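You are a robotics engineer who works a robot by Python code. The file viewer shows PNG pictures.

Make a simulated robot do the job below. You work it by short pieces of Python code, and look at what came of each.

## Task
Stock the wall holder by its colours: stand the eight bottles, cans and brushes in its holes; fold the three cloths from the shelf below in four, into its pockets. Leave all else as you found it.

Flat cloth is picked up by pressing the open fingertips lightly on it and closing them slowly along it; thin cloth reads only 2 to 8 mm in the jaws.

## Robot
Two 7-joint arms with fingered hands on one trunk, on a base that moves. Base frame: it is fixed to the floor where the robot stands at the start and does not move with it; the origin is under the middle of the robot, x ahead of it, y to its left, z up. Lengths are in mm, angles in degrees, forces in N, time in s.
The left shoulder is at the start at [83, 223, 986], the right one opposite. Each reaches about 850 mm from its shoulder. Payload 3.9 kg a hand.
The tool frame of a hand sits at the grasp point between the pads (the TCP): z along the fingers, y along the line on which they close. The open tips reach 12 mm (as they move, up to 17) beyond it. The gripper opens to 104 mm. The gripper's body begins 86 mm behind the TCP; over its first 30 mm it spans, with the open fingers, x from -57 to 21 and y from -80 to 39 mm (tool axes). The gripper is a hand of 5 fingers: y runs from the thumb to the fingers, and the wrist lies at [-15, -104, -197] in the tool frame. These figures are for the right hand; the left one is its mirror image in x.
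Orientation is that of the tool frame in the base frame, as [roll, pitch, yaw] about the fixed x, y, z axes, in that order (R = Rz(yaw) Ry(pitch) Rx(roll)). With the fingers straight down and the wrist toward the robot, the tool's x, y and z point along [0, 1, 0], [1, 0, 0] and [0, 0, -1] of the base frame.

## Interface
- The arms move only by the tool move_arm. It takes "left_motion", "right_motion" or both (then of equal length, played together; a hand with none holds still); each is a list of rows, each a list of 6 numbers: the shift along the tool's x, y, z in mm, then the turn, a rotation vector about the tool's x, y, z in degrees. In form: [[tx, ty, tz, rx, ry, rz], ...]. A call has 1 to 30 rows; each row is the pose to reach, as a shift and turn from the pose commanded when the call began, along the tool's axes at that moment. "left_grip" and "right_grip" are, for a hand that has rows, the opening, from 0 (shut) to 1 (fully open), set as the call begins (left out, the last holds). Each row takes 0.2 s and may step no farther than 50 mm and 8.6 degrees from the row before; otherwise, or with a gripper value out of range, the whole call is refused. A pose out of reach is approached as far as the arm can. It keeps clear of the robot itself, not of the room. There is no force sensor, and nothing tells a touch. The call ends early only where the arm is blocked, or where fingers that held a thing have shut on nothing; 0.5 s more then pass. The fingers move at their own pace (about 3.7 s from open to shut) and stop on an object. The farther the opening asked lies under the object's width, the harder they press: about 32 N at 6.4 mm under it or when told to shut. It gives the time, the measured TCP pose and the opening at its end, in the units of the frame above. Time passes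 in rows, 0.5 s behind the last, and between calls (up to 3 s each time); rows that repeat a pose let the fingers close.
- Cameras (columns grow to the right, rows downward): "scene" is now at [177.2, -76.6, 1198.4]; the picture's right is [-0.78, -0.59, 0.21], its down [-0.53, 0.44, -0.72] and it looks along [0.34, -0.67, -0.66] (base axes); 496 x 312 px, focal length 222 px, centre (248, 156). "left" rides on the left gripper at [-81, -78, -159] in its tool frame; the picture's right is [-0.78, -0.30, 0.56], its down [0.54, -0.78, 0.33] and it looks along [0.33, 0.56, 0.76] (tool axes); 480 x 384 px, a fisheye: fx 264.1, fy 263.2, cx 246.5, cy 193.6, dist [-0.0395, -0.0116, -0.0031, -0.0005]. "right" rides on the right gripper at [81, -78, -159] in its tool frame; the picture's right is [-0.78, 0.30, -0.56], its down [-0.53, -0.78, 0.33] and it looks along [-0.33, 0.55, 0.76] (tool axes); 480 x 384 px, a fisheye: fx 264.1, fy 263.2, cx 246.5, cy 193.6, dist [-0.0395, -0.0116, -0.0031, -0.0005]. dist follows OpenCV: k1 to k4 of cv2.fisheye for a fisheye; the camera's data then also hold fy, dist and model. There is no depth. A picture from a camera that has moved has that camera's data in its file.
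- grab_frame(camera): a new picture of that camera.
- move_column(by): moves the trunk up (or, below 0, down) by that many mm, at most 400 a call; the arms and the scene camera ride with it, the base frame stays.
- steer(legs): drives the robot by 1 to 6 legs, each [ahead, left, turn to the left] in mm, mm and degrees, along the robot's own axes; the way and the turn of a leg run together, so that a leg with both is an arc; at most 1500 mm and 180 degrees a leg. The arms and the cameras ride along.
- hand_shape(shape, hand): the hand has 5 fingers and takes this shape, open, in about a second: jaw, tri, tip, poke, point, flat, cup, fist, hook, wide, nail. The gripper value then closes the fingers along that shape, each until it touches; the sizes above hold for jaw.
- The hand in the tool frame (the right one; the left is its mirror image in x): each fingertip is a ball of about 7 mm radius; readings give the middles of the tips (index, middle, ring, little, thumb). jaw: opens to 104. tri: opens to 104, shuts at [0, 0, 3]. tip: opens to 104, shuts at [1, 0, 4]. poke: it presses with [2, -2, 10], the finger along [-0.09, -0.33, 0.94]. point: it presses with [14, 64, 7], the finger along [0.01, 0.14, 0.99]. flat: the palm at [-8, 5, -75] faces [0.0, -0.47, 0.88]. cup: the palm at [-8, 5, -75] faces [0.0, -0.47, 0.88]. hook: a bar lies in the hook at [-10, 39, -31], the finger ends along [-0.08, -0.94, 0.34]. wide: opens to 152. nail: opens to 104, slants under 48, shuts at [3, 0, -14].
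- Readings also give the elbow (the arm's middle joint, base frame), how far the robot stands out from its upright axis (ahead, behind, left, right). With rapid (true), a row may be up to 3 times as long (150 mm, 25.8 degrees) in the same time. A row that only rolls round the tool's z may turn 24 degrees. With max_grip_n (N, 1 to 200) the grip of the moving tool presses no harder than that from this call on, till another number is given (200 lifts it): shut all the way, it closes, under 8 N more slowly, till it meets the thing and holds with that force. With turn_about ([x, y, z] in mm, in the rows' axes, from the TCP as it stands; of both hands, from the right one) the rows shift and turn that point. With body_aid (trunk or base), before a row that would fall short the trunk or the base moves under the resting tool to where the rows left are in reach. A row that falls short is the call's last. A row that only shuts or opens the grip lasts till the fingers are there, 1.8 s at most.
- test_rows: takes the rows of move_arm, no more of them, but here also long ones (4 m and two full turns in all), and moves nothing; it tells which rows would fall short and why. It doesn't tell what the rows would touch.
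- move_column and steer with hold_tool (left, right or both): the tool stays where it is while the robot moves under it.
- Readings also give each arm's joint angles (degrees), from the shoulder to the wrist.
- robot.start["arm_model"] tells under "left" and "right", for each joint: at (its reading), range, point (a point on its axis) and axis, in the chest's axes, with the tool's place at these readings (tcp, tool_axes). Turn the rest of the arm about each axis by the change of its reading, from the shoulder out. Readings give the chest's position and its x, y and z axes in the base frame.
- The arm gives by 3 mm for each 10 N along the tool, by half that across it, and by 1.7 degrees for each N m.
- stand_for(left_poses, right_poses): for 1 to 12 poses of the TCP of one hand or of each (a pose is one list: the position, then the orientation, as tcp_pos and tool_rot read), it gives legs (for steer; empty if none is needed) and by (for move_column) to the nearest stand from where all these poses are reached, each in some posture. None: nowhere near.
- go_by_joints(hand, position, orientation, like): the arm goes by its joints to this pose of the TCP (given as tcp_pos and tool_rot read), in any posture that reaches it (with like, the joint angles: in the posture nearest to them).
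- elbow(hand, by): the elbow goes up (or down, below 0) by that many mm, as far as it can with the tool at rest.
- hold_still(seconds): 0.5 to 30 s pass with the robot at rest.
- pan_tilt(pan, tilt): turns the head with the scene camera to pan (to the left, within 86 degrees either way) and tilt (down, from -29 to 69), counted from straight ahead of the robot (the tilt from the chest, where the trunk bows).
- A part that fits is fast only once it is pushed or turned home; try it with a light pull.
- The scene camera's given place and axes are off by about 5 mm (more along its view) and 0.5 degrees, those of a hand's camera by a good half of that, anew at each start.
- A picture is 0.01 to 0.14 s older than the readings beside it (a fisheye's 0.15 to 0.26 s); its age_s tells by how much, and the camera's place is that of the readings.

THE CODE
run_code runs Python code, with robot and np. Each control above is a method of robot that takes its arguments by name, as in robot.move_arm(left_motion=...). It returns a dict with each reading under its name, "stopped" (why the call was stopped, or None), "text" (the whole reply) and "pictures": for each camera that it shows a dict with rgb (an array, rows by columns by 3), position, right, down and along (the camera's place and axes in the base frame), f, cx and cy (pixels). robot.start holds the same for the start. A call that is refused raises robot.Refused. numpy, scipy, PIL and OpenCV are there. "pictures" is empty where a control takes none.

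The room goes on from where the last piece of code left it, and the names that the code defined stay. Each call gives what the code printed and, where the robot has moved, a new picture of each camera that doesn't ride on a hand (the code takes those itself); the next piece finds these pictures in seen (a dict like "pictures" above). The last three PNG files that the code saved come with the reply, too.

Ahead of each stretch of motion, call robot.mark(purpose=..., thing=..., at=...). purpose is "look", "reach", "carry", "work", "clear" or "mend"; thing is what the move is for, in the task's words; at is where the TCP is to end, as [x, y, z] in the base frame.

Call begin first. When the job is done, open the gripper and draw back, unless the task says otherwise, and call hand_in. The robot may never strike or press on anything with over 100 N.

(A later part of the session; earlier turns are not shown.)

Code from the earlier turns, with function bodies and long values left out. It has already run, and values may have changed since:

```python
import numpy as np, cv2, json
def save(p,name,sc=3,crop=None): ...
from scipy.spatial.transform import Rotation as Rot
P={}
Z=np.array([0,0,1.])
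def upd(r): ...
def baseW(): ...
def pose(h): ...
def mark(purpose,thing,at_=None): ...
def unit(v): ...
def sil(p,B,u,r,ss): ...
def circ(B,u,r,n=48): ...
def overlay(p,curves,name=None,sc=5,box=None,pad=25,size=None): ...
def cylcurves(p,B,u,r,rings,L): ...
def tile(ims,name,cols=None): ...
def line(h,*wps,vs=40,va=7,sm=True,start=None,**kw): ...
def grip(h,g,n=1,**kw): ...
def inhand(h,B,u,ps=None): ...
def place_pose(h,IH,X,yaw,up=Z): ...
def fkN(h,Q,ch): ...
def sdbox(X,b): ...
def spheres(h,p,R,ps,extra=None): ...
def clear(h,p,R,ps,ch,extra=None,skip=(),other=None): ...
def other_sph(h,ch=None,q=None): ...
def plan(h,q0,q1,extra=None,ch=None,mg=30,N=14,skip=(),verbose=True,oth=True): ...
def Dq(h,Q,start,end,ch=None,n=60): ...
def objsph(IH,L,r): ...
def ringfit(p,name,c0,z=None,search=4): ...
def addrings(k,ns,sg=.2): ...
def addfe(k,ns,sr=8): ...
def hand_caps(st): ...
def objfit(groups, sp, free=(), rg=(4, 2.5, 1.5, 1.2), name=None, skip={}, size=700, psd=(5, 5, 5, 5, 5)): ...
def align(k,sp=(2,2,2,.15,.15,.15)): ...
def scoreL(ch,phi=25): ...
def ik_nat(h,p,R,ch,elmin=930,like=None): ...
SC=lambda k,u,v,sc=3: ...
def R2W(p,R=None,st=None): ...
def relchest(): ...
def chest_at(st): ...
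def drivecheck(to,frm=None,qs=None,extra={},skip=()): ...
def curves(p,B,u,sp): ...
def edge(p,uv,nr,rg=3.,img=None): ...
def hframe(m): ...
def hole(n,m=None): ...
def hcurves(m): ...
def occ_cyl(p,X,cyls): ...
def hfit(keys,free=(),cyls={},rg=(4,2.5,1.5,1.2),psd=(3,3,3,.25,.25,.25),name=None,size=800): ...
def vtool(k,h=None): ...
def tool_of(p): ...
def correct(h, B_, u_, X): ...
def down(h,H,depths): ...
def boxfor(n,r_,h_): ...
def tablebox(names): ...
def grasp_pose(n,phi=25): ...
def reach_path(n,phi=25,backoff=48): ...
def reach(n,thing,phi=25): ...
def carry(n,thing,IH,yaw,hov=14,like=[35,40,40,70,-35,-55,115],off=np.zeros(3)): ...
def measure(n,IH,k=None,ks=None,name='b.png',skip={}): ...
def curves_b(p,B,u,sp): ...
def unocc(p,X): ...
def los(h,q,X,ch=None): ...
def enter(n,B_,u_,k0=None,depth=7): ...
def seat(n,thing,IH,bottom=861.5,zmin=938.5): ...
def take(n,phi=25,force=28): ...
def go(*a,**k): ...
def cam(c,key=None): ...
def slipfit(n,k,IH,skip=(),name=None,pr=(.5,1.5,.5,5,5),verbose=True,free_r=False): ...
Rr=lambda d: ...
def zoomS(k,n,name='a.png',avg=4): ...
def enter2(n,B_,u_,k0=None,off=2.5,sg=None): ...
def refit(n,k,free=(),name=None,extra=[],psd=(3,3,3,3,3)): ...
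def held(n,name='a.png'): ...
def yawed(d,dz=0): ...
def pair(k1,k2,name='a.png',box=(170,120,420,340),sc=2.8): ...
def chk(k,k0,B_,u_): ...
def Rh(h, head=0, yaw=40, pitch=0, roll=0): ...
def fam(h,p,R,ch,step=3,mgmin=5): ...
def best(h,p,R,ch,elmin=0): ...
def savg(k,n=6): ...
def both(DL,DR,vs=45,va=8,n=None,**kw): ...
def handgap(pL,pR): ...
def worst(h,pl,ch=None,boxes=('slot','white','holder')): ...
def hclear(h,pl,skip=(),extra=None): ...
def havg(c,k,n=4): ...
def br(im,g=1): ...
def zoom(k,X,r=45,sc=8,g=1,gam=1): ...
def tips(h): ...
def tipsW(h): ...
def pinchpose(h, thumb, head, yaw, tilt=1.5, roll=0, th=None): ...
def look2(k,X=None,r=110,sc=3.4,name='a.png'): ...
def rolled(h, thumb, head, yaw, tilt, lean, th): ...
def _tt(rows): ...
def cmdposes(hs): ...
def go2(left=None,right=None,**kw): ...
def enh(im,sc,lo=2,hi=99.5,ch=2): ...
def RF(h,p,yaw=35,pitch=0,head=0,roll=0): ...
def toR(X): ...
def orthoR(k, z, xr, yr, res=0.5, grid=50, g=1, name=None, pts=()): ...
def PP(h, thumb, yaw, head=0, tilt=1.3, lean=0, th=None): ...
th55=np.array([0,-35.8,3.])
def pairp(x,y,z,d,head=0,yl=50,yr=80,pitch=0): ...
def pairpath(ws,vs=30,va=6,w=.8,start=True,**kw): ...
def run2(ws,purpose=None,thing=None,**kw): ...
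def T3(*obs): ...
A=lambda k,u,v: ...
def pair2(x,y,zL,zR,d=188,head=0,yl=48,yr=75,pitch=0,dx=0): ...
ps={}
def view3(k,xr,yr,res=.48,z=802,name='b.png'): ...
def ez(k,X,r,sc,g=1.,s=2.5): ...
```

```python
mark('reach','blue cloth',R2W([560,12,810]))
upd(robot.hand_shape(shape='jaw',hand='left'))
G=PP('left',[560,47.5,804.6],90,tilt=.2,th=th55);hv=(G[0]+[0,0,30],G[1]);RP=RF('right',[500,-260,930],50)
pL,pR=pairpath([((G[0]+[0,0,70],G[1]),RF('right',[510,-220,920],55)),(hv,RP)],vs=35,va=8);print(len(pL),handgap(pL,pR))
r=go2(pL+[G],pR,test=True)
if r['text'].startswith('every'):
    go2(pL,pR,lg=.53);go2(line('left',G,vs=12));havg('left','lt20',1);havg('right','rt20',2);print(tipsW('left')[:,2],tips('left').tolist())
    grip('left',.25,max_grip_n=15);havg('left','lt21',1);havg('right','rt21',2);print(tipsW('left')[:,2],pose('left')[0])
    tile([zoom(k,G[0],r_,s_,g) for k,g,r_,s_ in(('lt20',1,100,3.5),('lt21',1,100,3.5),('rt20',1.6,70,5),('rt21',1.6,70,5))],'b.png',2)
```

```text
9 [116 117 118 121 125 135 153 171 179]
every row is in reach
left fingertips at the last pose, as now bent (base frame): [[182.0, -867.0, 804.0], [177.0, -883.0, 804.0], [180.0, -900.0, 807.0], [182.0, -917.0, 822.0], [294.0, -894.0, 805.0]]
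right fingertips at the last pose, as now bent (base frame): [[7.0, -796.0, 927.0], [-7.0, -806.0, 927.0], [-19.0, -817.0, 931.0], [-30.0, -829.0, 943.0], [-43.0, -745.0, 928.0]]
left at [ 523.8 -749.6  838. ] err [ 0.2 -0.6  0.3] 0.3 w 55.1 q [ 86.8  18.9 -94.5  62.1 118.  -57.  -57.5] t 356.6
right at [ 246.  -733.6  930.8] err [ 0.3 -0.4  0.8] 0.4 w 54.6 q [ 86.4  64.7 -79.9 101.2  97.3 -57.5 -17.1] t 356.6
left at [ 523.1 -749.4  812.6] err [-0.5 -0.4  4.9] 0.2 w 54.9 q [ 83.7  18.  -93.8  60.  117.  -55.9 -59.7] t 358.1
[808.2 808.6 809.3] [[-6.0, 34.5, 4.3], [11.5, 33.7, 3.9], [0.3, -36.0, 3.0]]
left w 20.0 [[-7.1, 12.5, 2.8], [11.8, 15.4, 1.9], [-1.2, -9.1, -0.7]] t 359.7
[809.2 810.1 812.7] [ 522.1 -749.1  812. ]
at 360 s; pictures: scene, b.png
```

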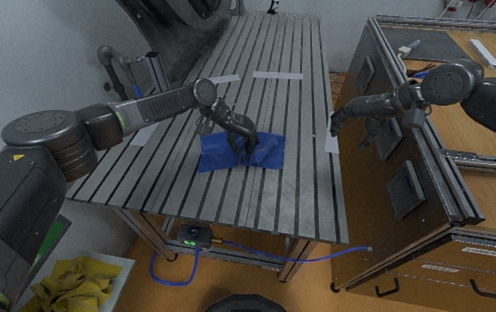

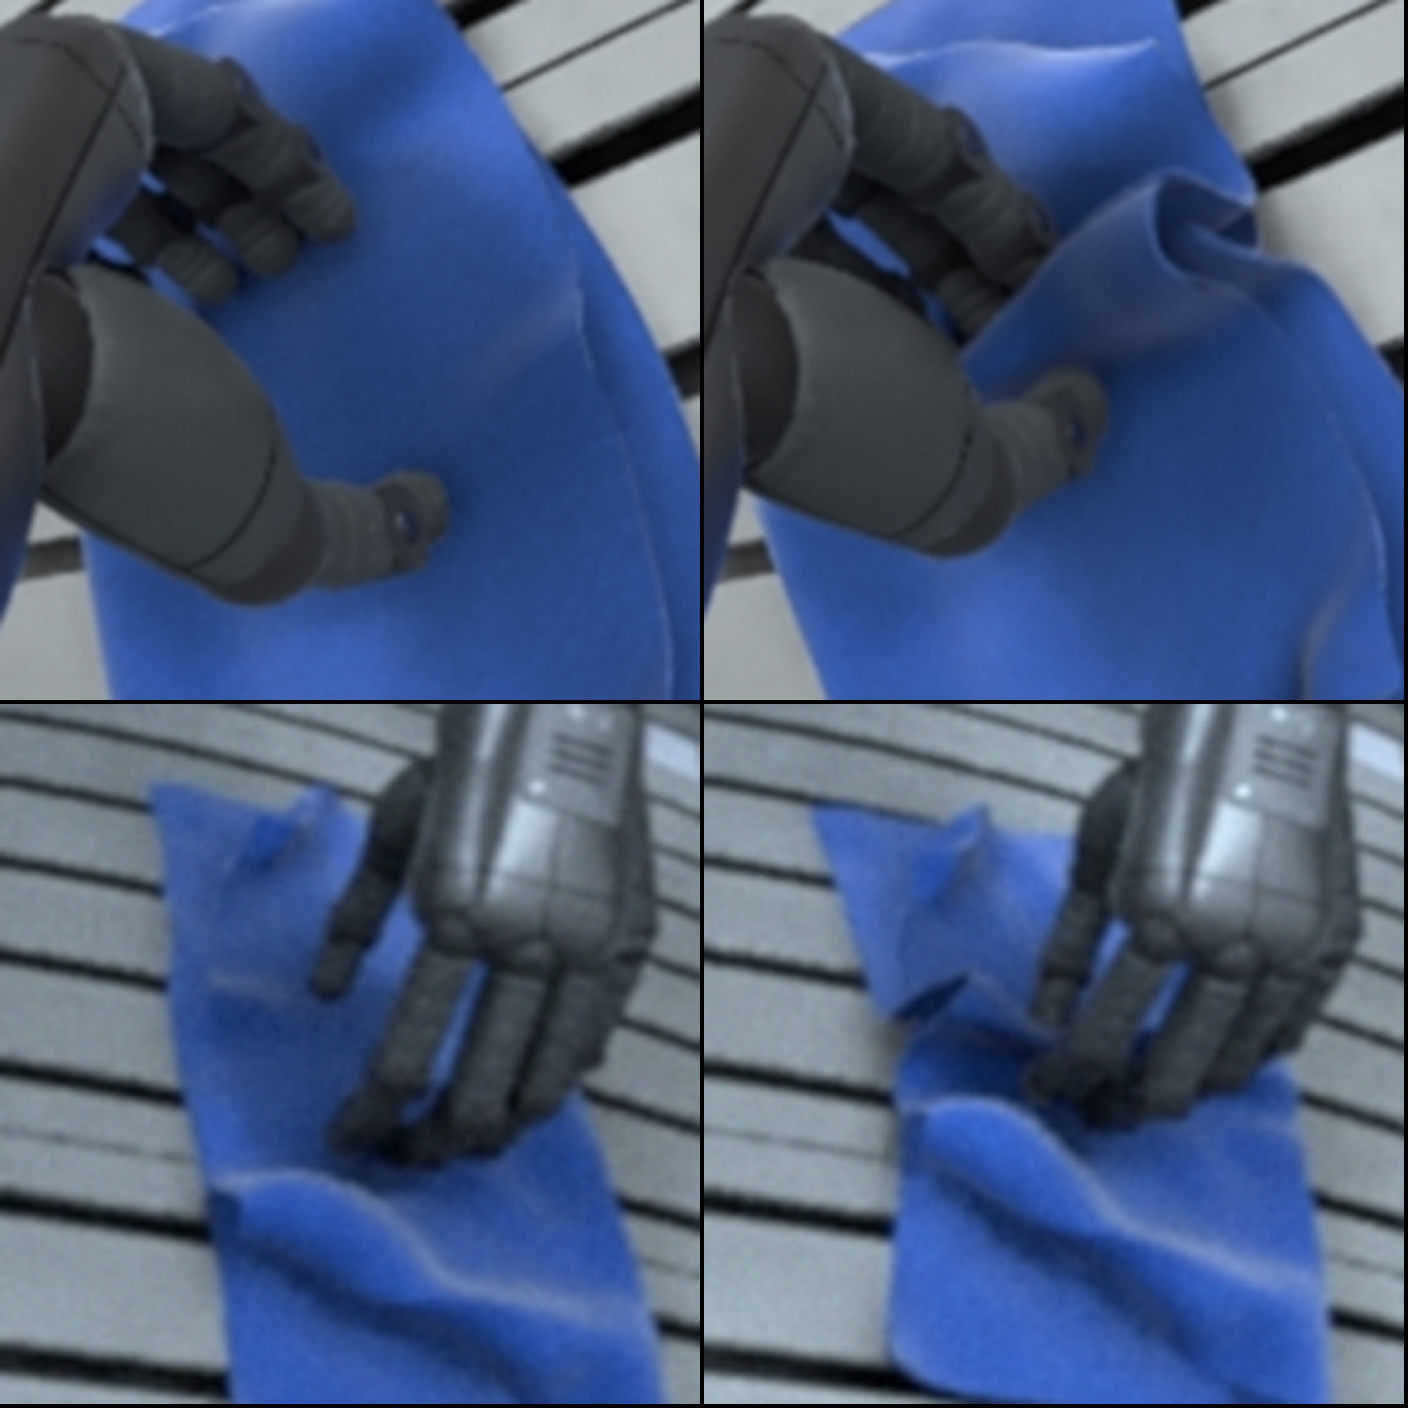

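```python
mark('work','blue cloth',G[0]+[0,0,190])
go2([(G[0]+[0,0,3],G[1])]*5,lg=0,max_grip_n=15);print(tips('left').tolist())
go2(line('left',(G[0]+[0,0,190],G[1]),vs=20));look2('t22');savg('t22');save(P['t22'],'b.png',6,(150,50,350,220))
```

```text
left at [ 521.2 -748.9  812.5] err [-2.3  0.1  1.8] 0.3 w 9.4 q [ 83.8  17.9 -93.9  60.3 116.8 -55.8 -59.1] t 361.9
[[-5.4, 8.8, 3.4], [10.7, 9.7, 3.3], [-0.2, -6.7, 1.4]]
left at [ 522.9 -749.2  998.3] err [-0.7 -0.2  0.6] 0.3 w 7.0 q [101.8  19.6 -91.1  63.8 123.1 -68.8 -49.4] t 364.8
left [ 522.2 -748.2  997.9] w 7.0 [[-6.0, 9.0, 4.0], [10.3, 8.7, 2.8], [-0.2, -6.7, 1.4]] tipz [993.9 995.1 996.5]
right [ 245.9 -732.5  930. ] w 54.6 [[5.7, 34.8, 4.7], [-10.6, 34.5, 3.3], [-0.1, -36.2, 3.0]] tipz [925.5 926.8 926.8]
at 366 s; pictures: scene, a.png, b.png
```

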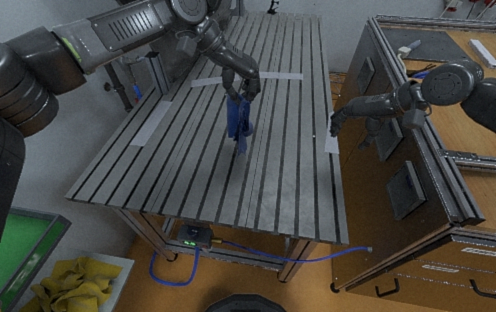

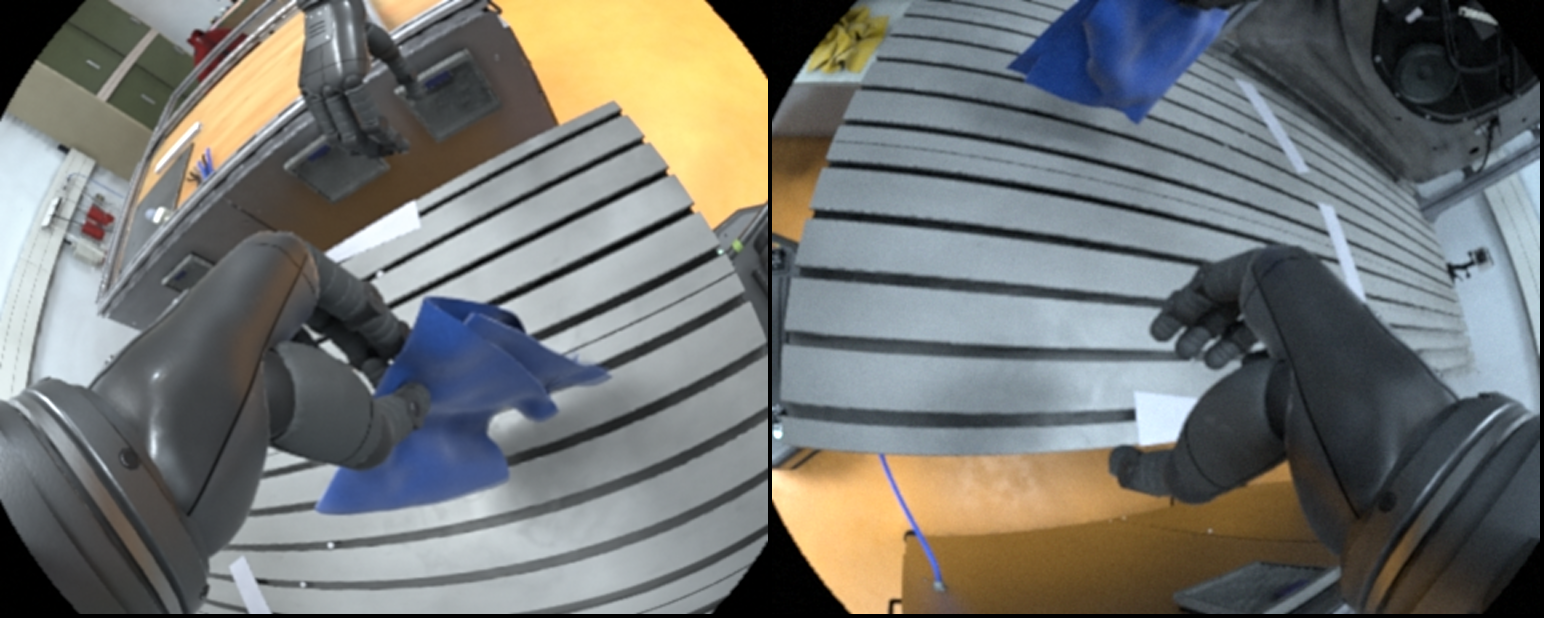

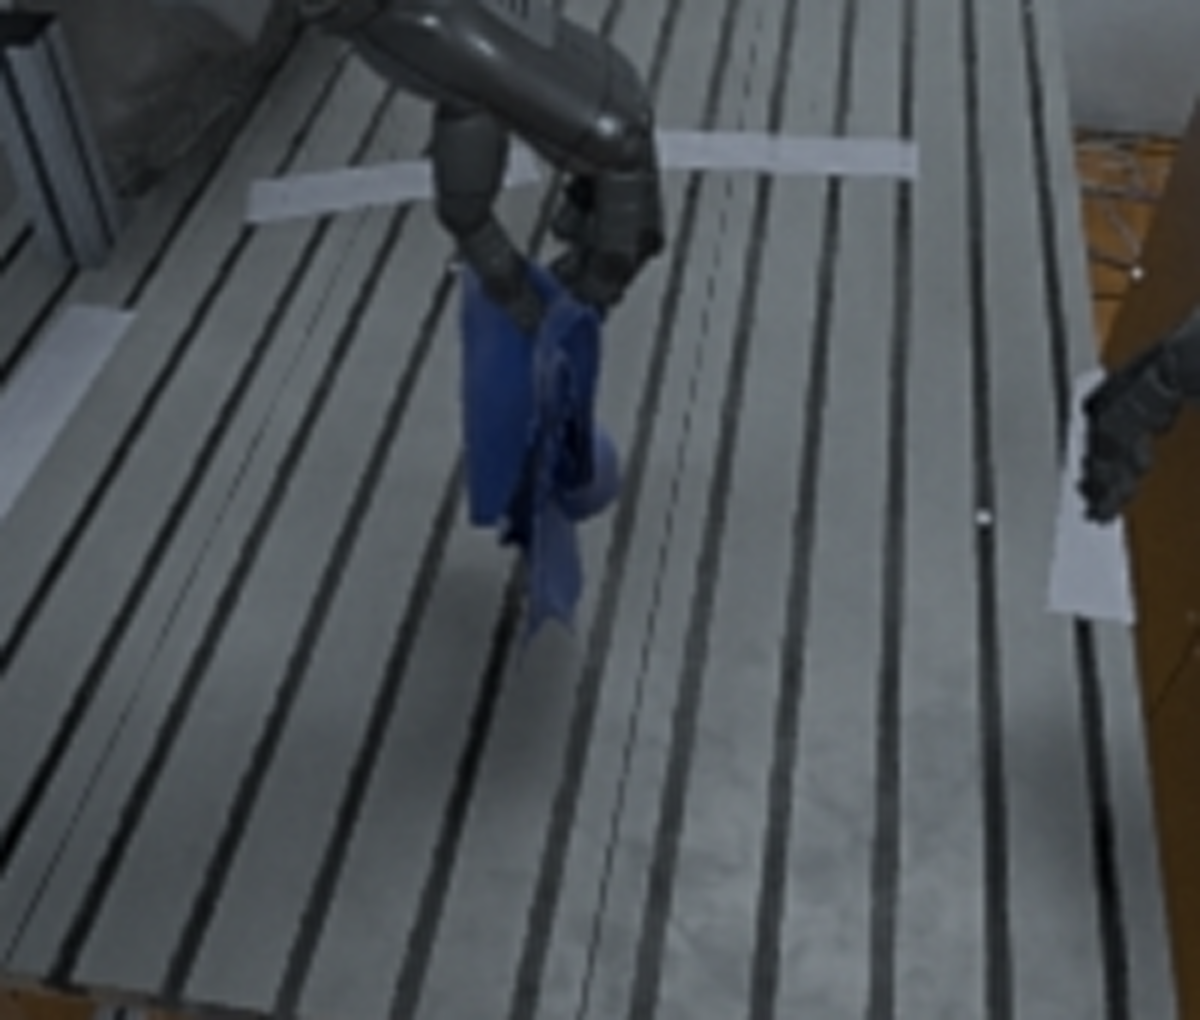

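```python
havg('left','lt22',8);havg('right','rt22',12);savg('t22',12)
def ec(k,box,sc,g=1.,s=2.):
    im=cv2.resize(br(P[k]['rgb'][box[1]:box[3],box[0]:box[2]],g),None,fx=sc,fy=sc,interpolation=cv2.INTER_CUBIC).astype(np.float32);b=cv2.GaussianBlur(im,(0,0),sc*4);return np.clip(im+(im-b).mean(2,keepdims=True)*s,0,255).astype(np.uint8)
tile([ec('rt22',(135,0,295,90),5,1.5),ec('t22',(215,85,270,165),9,2),ec('lt22',(190,170,390,330),4)],'a.png',2)
```

```text
at 366 s; pictures: a.png
```

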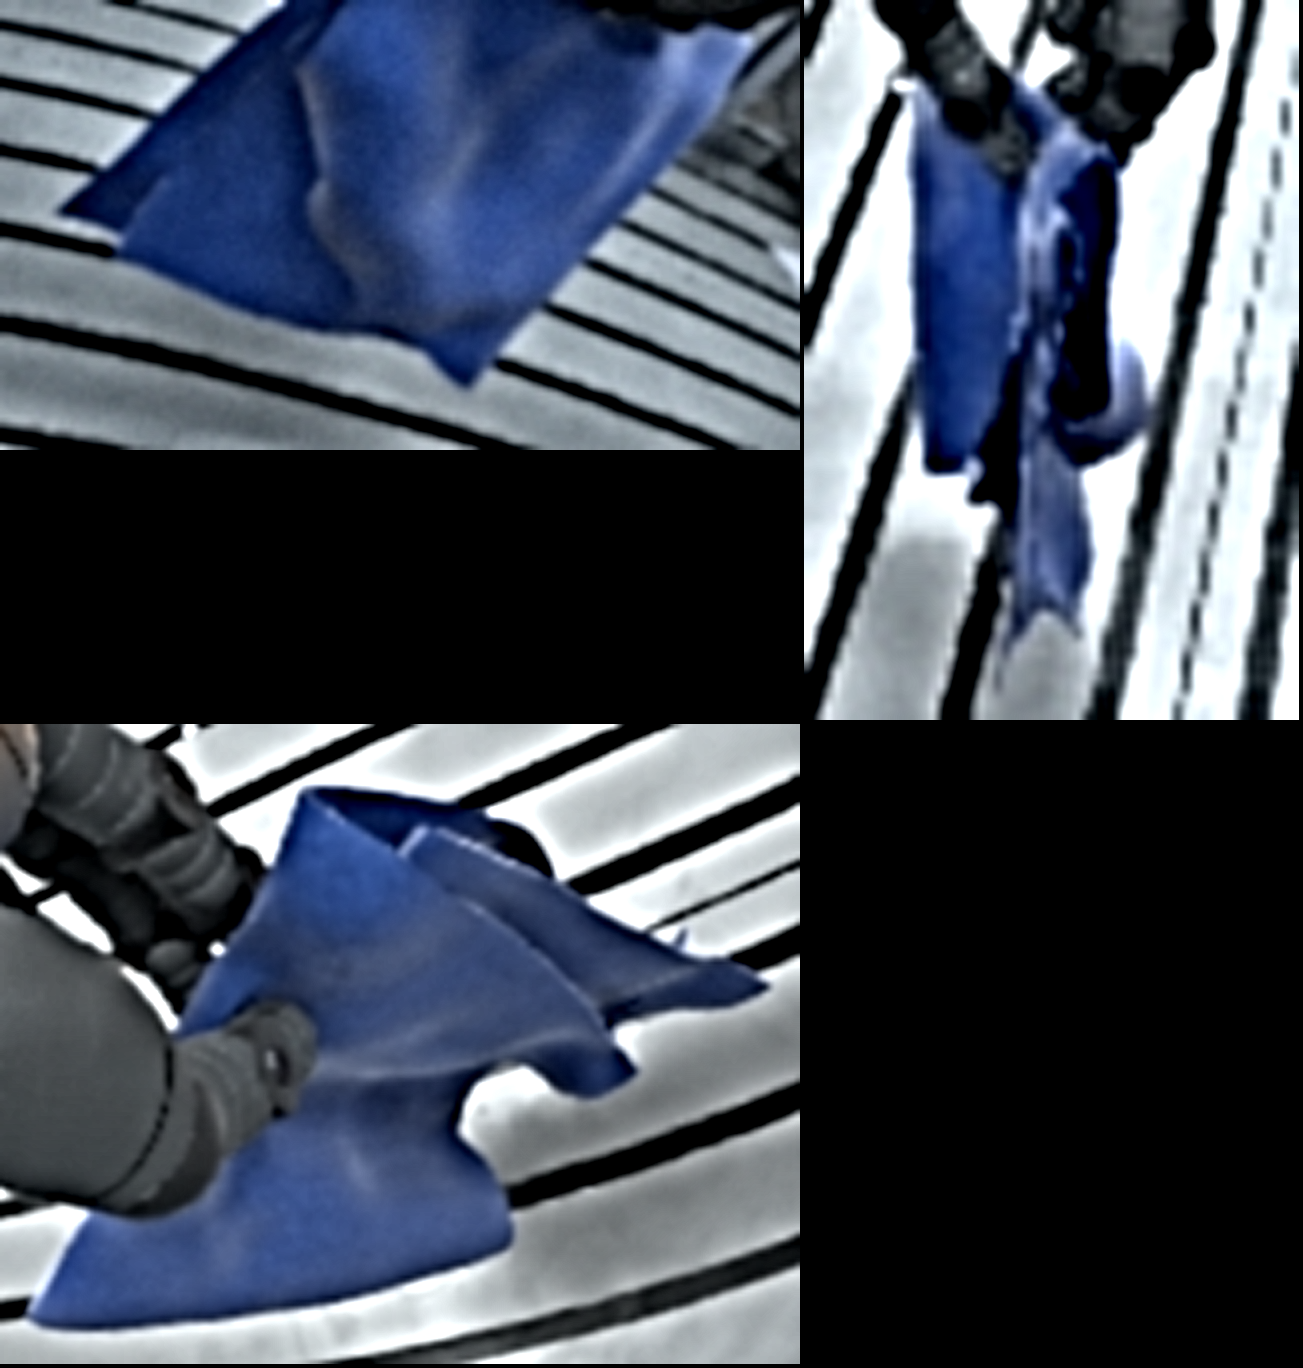

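```python
def LP(p,tilt,yaw=90,h='left',head=0):
    R=Rh(h,baseW()[2]+head,yaw);return R2W(p),Rot.from_rotvec(unit(np.cross(R[:,1],Z))*np.radians(tilt)).as_matrix()@R
print(toR(pose('left')[0]))
pL=line('left',LP([560,12,945],2),LP([560,40,912],10),LP([560,105,858],30),LP([560,152,830],42),vs=18,va=6)
r=go2(pL,test=True)
if r['text'].startswith('every'):
    mark('mend','blue cloth',pL[-1][0]);go2(pL);view3('t23',(460,700),(-40,220),.36)
```

```text
[559.1  10.6 997.9]
every row is in reach
left fingertips at the last pose, as now bent (base frame): [[365.0, -902.0, 833.0], [363.0, -918.0, 834.0], [365.0, -936.0, 833.0], [369.0, -952.0, 843.0], [378.0, -910.0, 824.0]]
left at [ 662.1 -726.   830.2] err [0.1 0.5 0.2] 0.2 w 4.4 q [  60.3   31.2  -56.4   43.2  140.7  -81.2 -100.1] t 369.8
left [ 661.6 -725.2  830.2] w 4.4 [[-6.0, 9.0, 4.0], [10.7, 7.9, 4.2], [-0.7, -7.0, 1.5]] tipz [833.2 832.3 824.4]
right [ 246.4 -732.4  930.2] w 54.6 [[5.7, 34.8, 4.7], [-10.6, 34.5, 3.3], [-0.1, -36.2, 3.0]] tipz [925.7 927.  927. ]
at 370 s; pictures: scene, a.png, b.png
```

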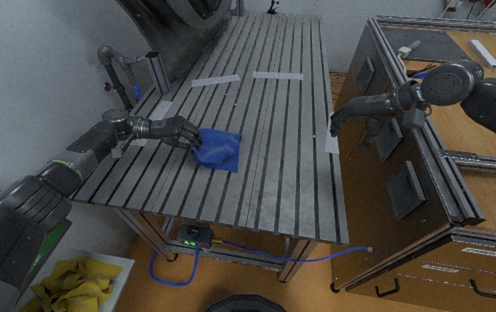

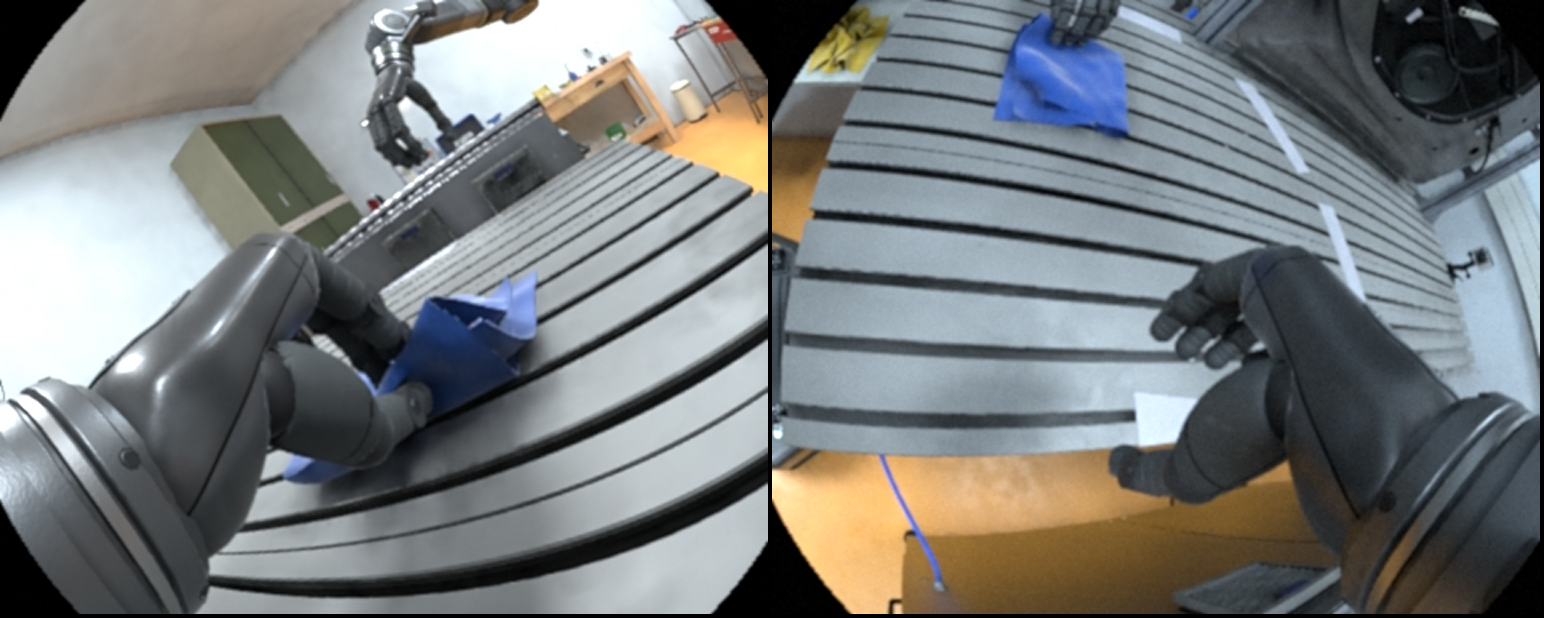

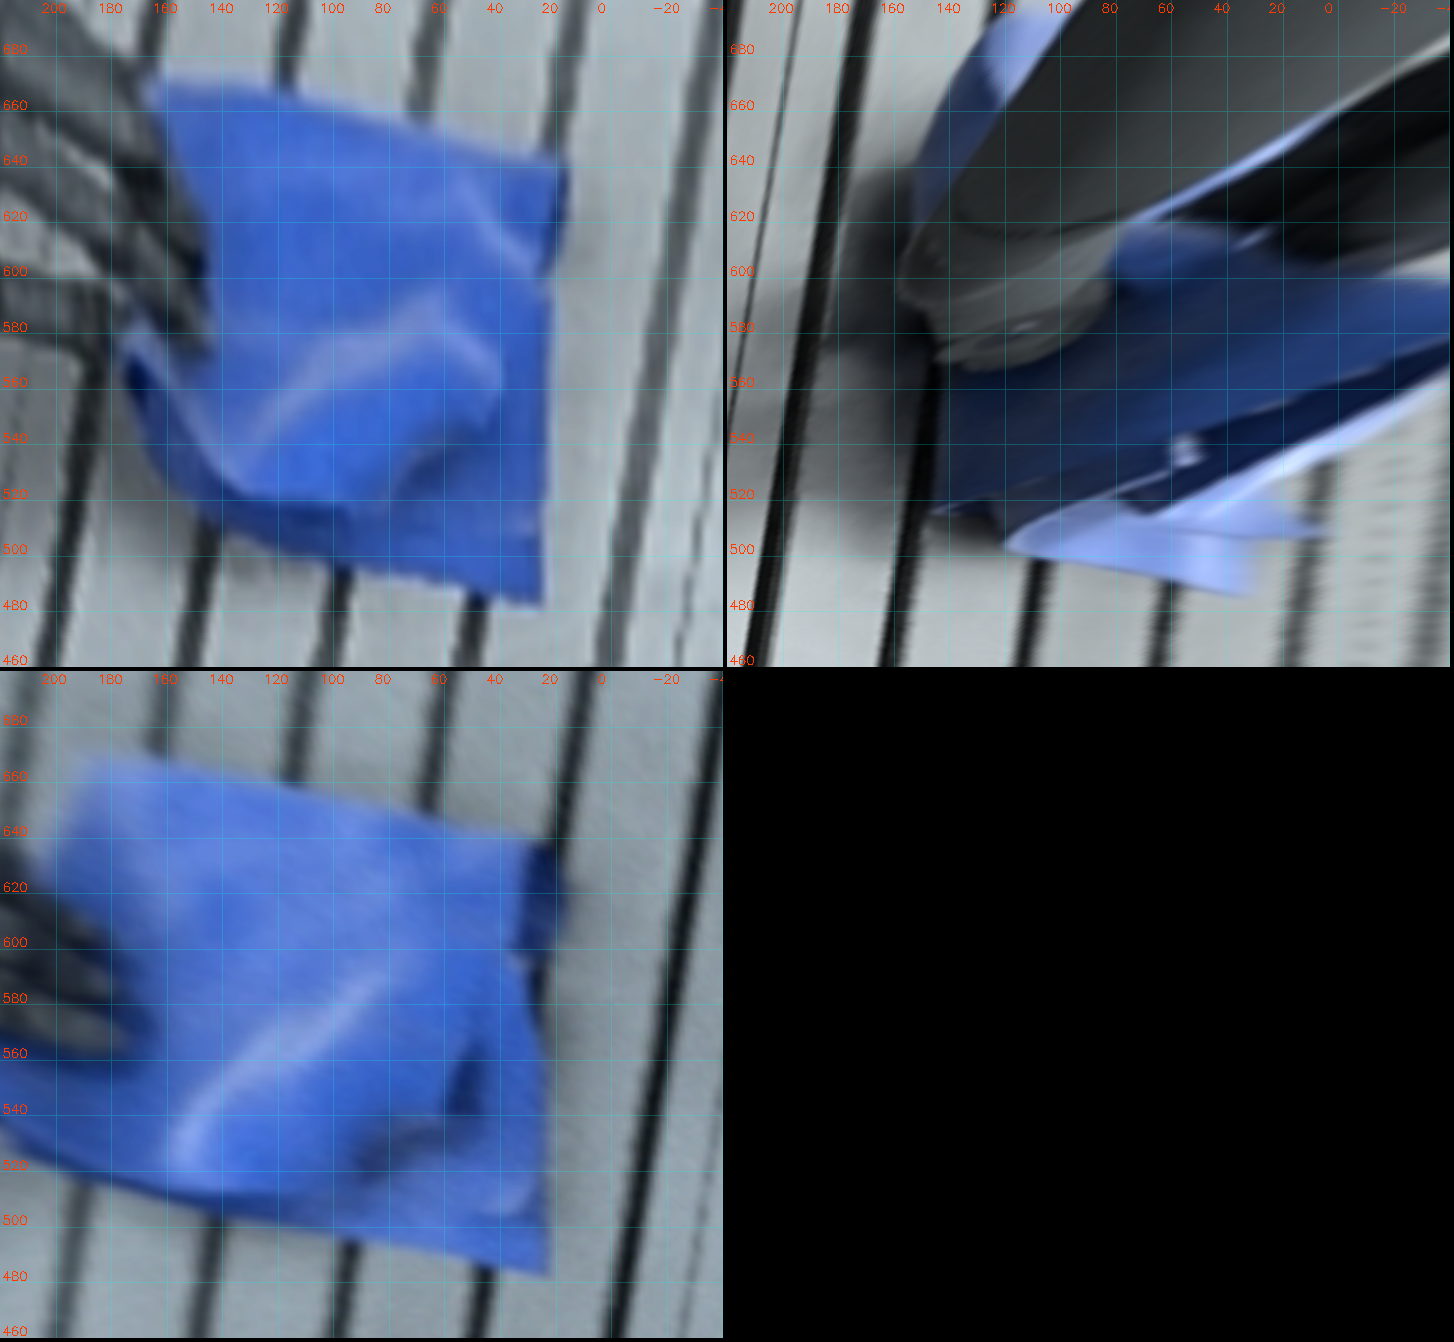

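```python
G=RF('right',[545,62,826],35);hv=(G[0]+[0,0,42],G[1])
pR=line('right',RF('right',[530,-40,900],40),hv,vs=40,va=8);print(len(pR),handgap([pose('left')]*(len(pR)+1),pR+[G]))
r=go2(right=pR+[G],test=True)
if r['text'].startswith('every'):
    mark('mend','blue cloth',G[0]);go2(right=pR,rg=.42);look2('t24');P['rt24']['bw']=baseW()
    tile([orthoR('rt24',z,(470,630),(0,170),.3,20,g=1.6) for z in(805,825)]+[ec('rt24',(150,170,300,320),4,1.5)],'b.png',3)
```

```text
11 [322 294 256 219 181 144 107  70  42  24  17  13]
every row is in reach
right fingertips at the last pose, as now bent (base frame): [[308.0, -907.0, 822.0], [292.0, -913.0, 822.0], [278.0, -921.0, 826.0], [264.0, -929.0, 838.0], [274.0, -845.0, 823.0]]
right at [ 571.3 -726.3  867.4] err [ 0.5 -0.2 -0.6] 0.4 w 43.2 q [ 85.3  15.1 -89.1  86.   57.2 -58.9  42.6] t 373.2
left [ 663.  -725.5  829.5] w 4.4 [[-6.0, 9.0, 4.0], [10.2, 7.7, 3.4], [-0.7, -7.0, 1.5]] tipz [832.5 832.1 823.7]
right [ 571.3 -725.4  867.1] w 43.2 [[5.8, 28.7, 4.1], [-11.2, 29.0, 4.0], [0.4, -29.8, 2.7]] tipz [862.9 863.  864.4]
at 373 s; pictures: scene, a.png, b.png
```

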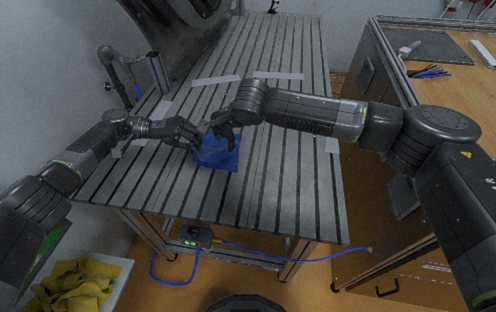

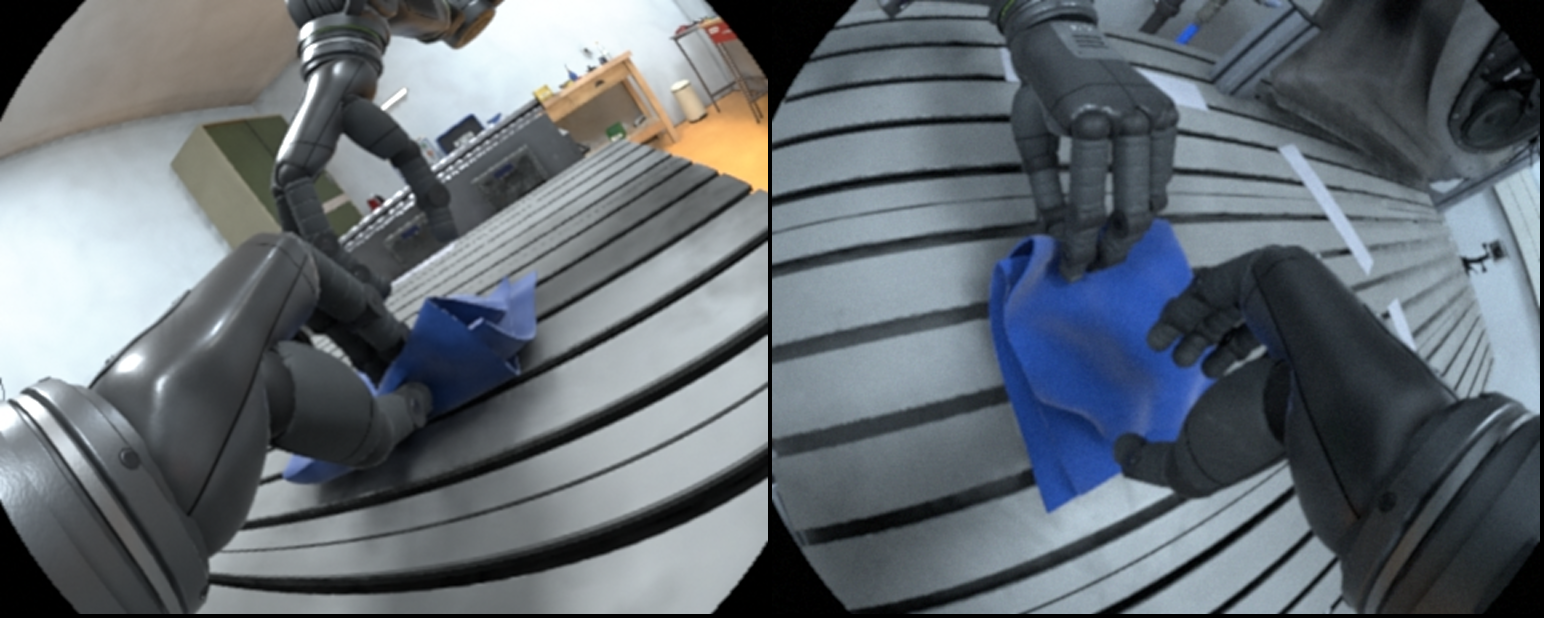

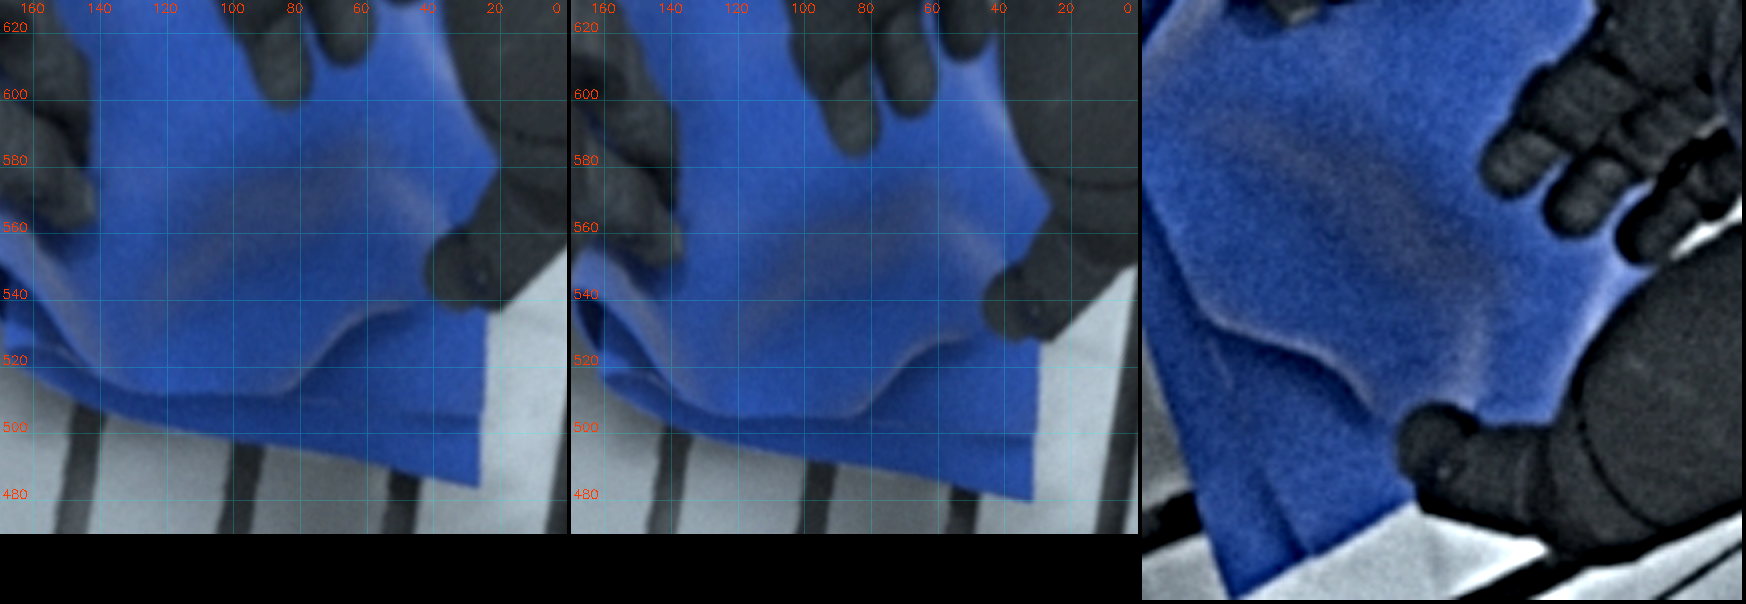

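```python
G=RF('right',[540,66,824],35)
go2(right=line('right',G,vs=18));grip('right',0,max_grip_n=12);havg('right','rt25',1)
up=RF('right',[548,62,878],35);print(handgap([pose('left')],[up]))
go2(right=line('right',up,vs=14));look2('t26');savg('t26');tile([ec('t26',(180,110,260,185),9,2),ec('lt26',(230,130,380,270),5),ec('rt26',(130,160,300,330),4,1.5)],'b.png',2)
```

```text
right at [ 573.5 -720.8  823.5] err [-0.4 -0.2 -0.5] 0.4 w 43.2 q [ 80.8  14.3 -90.7  84.6  52.2 -56.   44.1] t 374.7
right w 0.0 [[8.3, 1.4, 4.1], [-11.3, 2.9, 6.5], [1.0, -6.6, 3.9]] t 377.3
[23]
right at [ 572.1 -728.   877.5] err [ 0.9  1.1 -0.5] 0.4 w 0.0 q [ 86.1  15.  -88.3  85.7  58.2 -59.7  41.9] t 382.8
left [ 663.  -725.5  829.6] w 4.4 [[-5.5, 10.1, 4.0], [9.5, 8.1, 3.2], [-0.7, -7.0, 1.5]] tipz [833.4 832.6 823.8]
right [ 572.1 -727.3  877.2] w 0.0 [[5.9, 1.8, 3.6], [-11.3, 2.9, 6.5], [-0.5, -4.8, 4.3]] tipz [873.6 870.7 872.9]
at 384 s; pictures: scene, a.png, b.png
```

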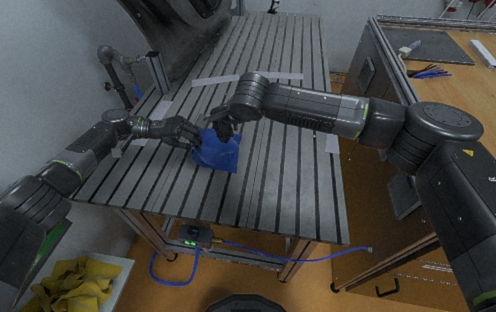

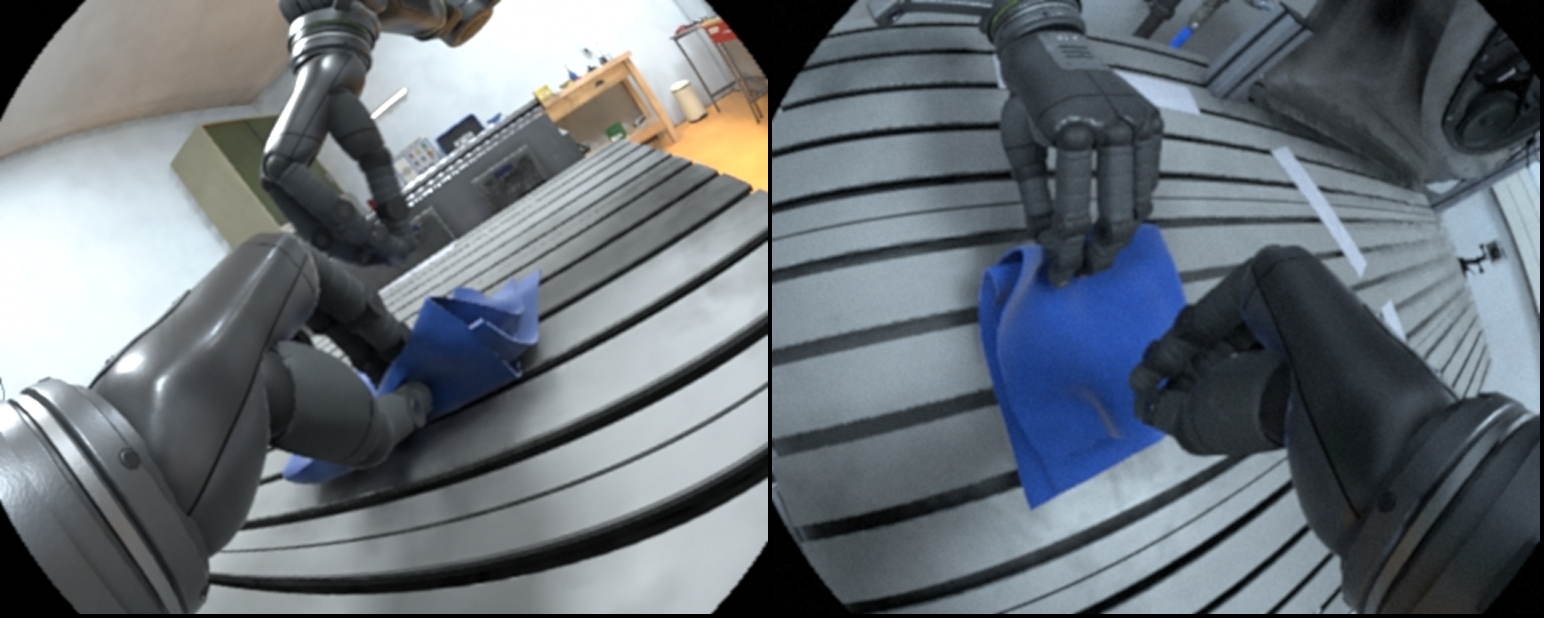

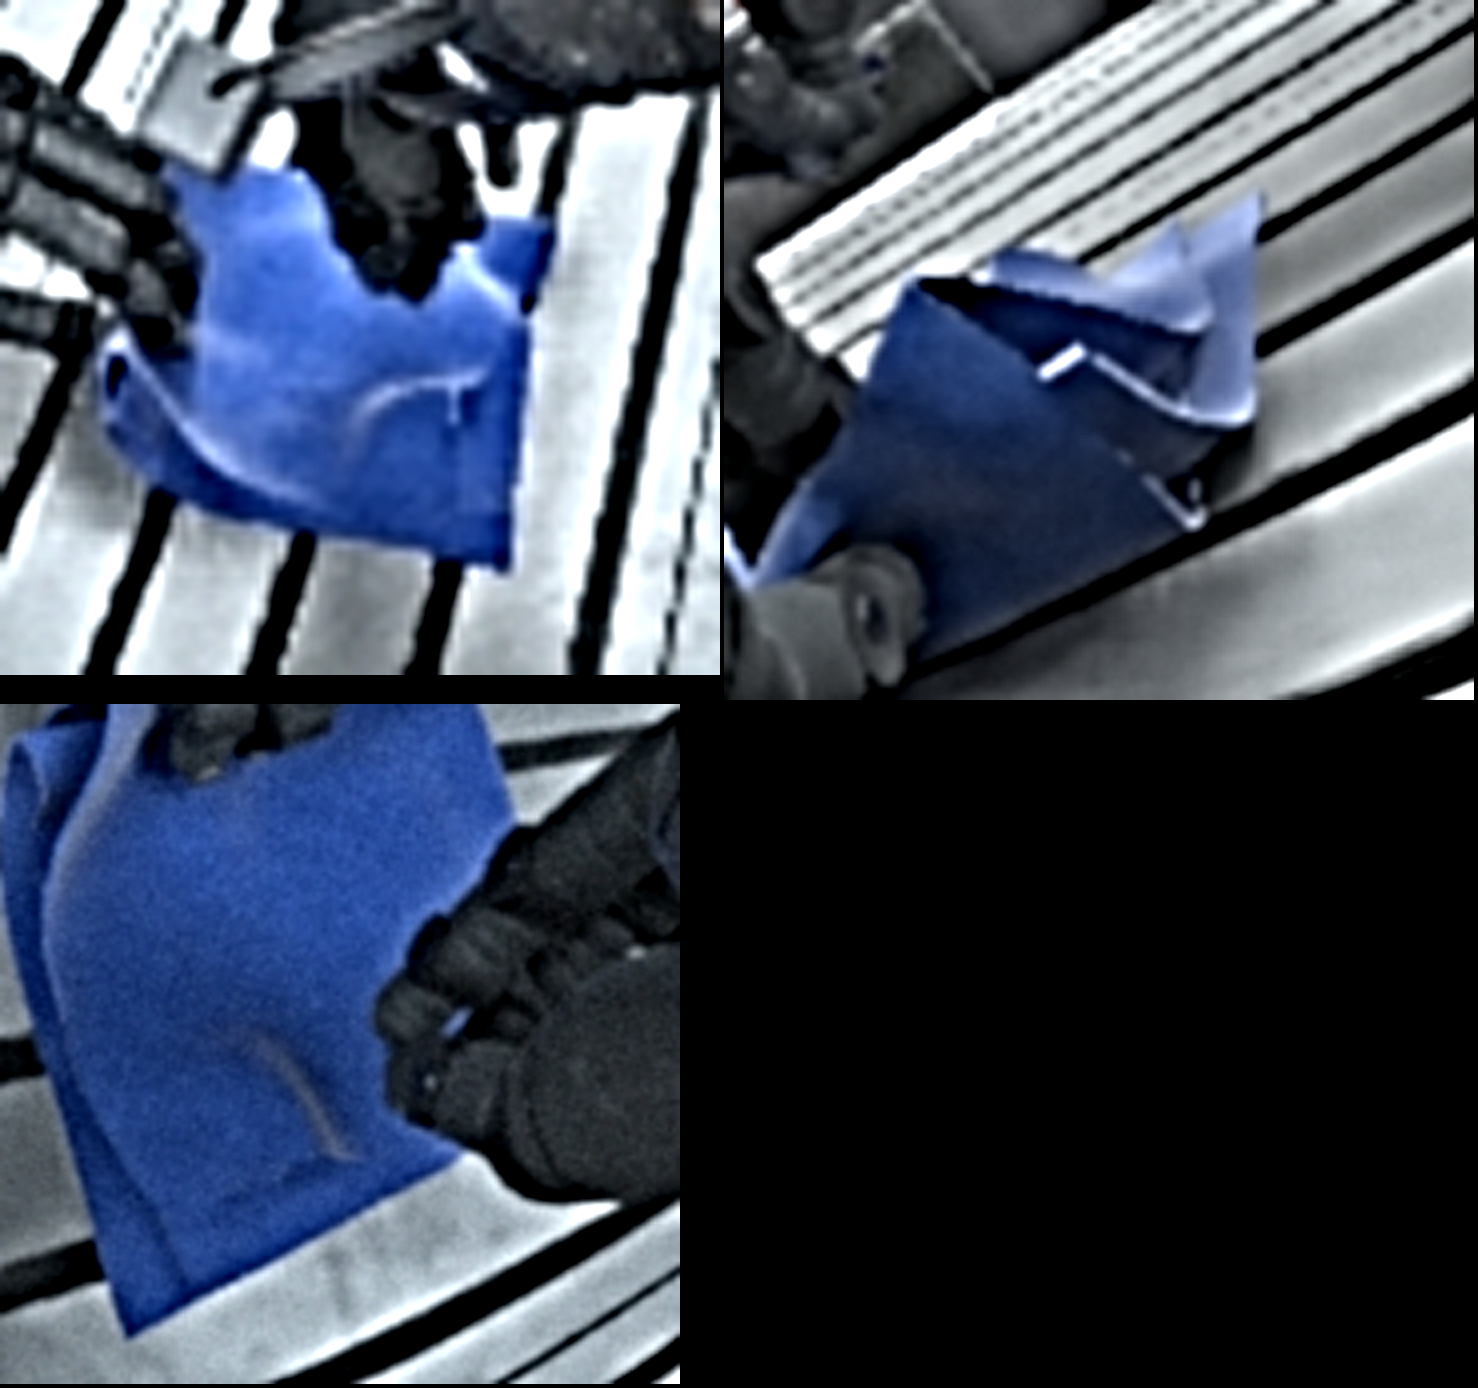

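```python
import inspect
savg('u0'); save(P['u0'],'a.png',3)
```

```text
at 384 s; pictures: a.png
```

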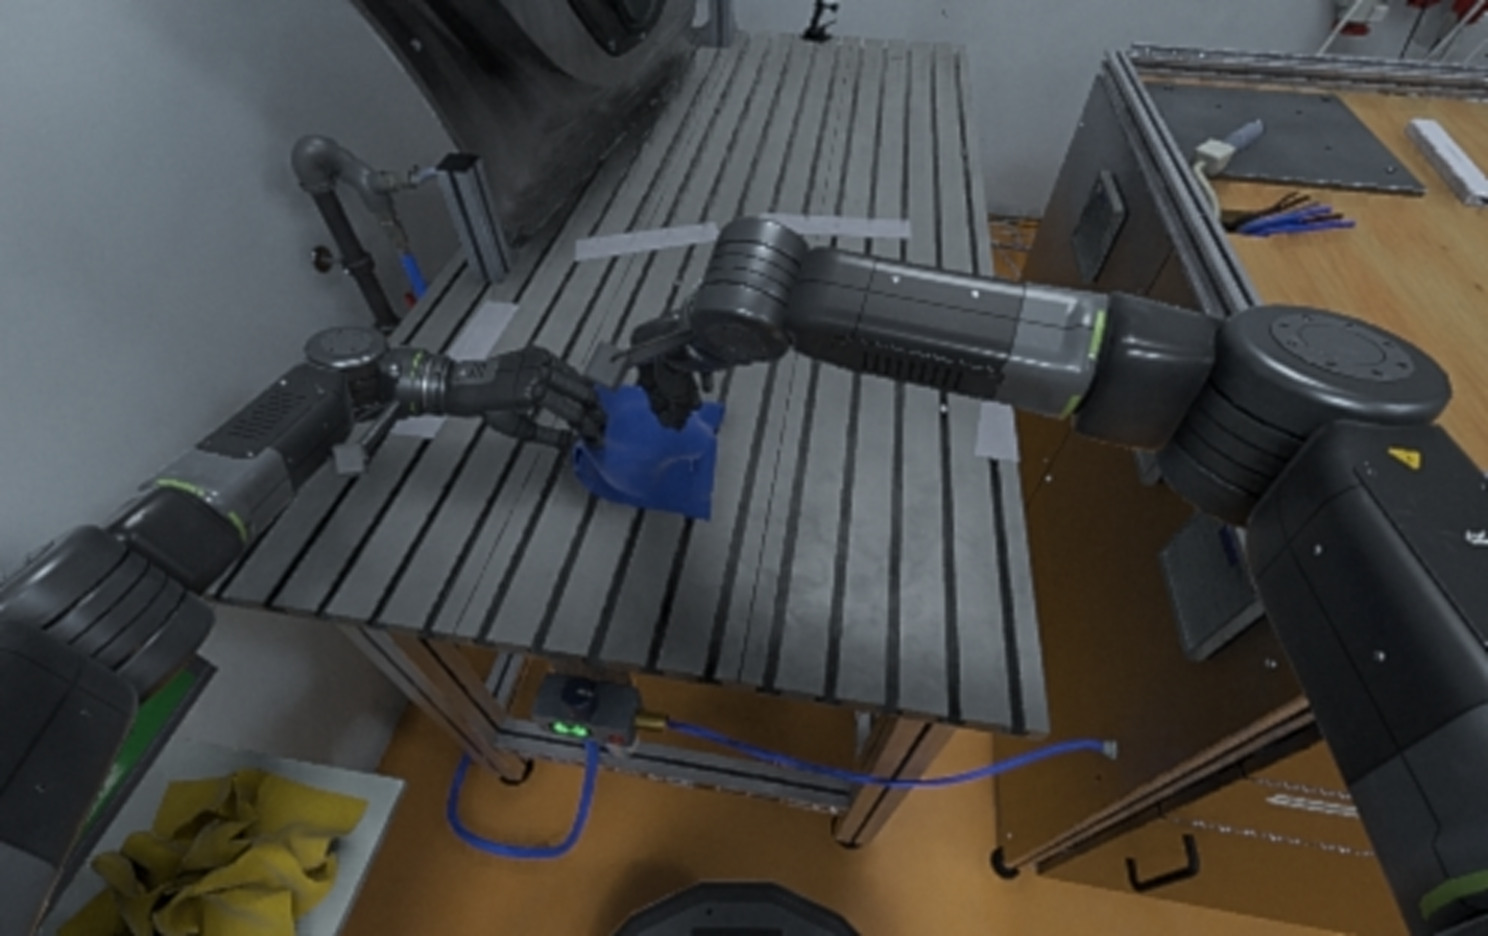

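```python
pl=line('right',RF('right',[530,-20,920],40),RF('right',[480,-250,1040],45),vs=45)
print(len(pl),hclear('right',pl,skip=()).min(),worst('right',pl[::3]));print(go2(None,pl,test=True)['text'][:200])
mark('clear','blue cloth',pl[-1][0]);go2(None,pl,rg=.53)
view3('u1',(440,720),(-40,240),.5)
```

```text
11 70 [ 50  46  90 169]
every row is in reach
right fingertips at the last pose, as now bent (base frame): [[0.0, -753.0, 1035.0], [-14.0, -762.0, 1035.0], [-27.0, -772.0, 1039.0], [-39.0, -783.0, 1051.0], [-11.0, -749.0, 1036.0]]
every row is in reach
right fingertips at the last pose, as now bent (base frame): [[0.0, -753.0, 1035.0], [-14.0, -762.0, 1035.0], [-27.0, -772.0, 1039.0], [-39.0, -783.0, 1051.0], [-11.0, -749.0, 10
right at [ 251.3 -710.7 1038.7] err [-1.   1.2 -1.3] 0.1 w 54.9 q [ 98.4  65.1 -75.5 105.5  98.9 -70.   -3.5] t 387.8
left [ 661.8 -725.5  829.9] w 4.4 [[-5.7, 8.8, 4.3], [9.5, 8.1, 3.2], [-0.7, -7.0, 1.5]] tipz [832.6 832.9 824.1]
right [ 251.5 -710.  1038.3] w 54.9 [[5.8, 35.0, 3.7], [-10.9, 35.2, 4.8], [0.0, -36.4, 3.6]] tipz [1034.7 1033.5 1034.7]
at 388 s; pictures: scene, a.png, b.png
```

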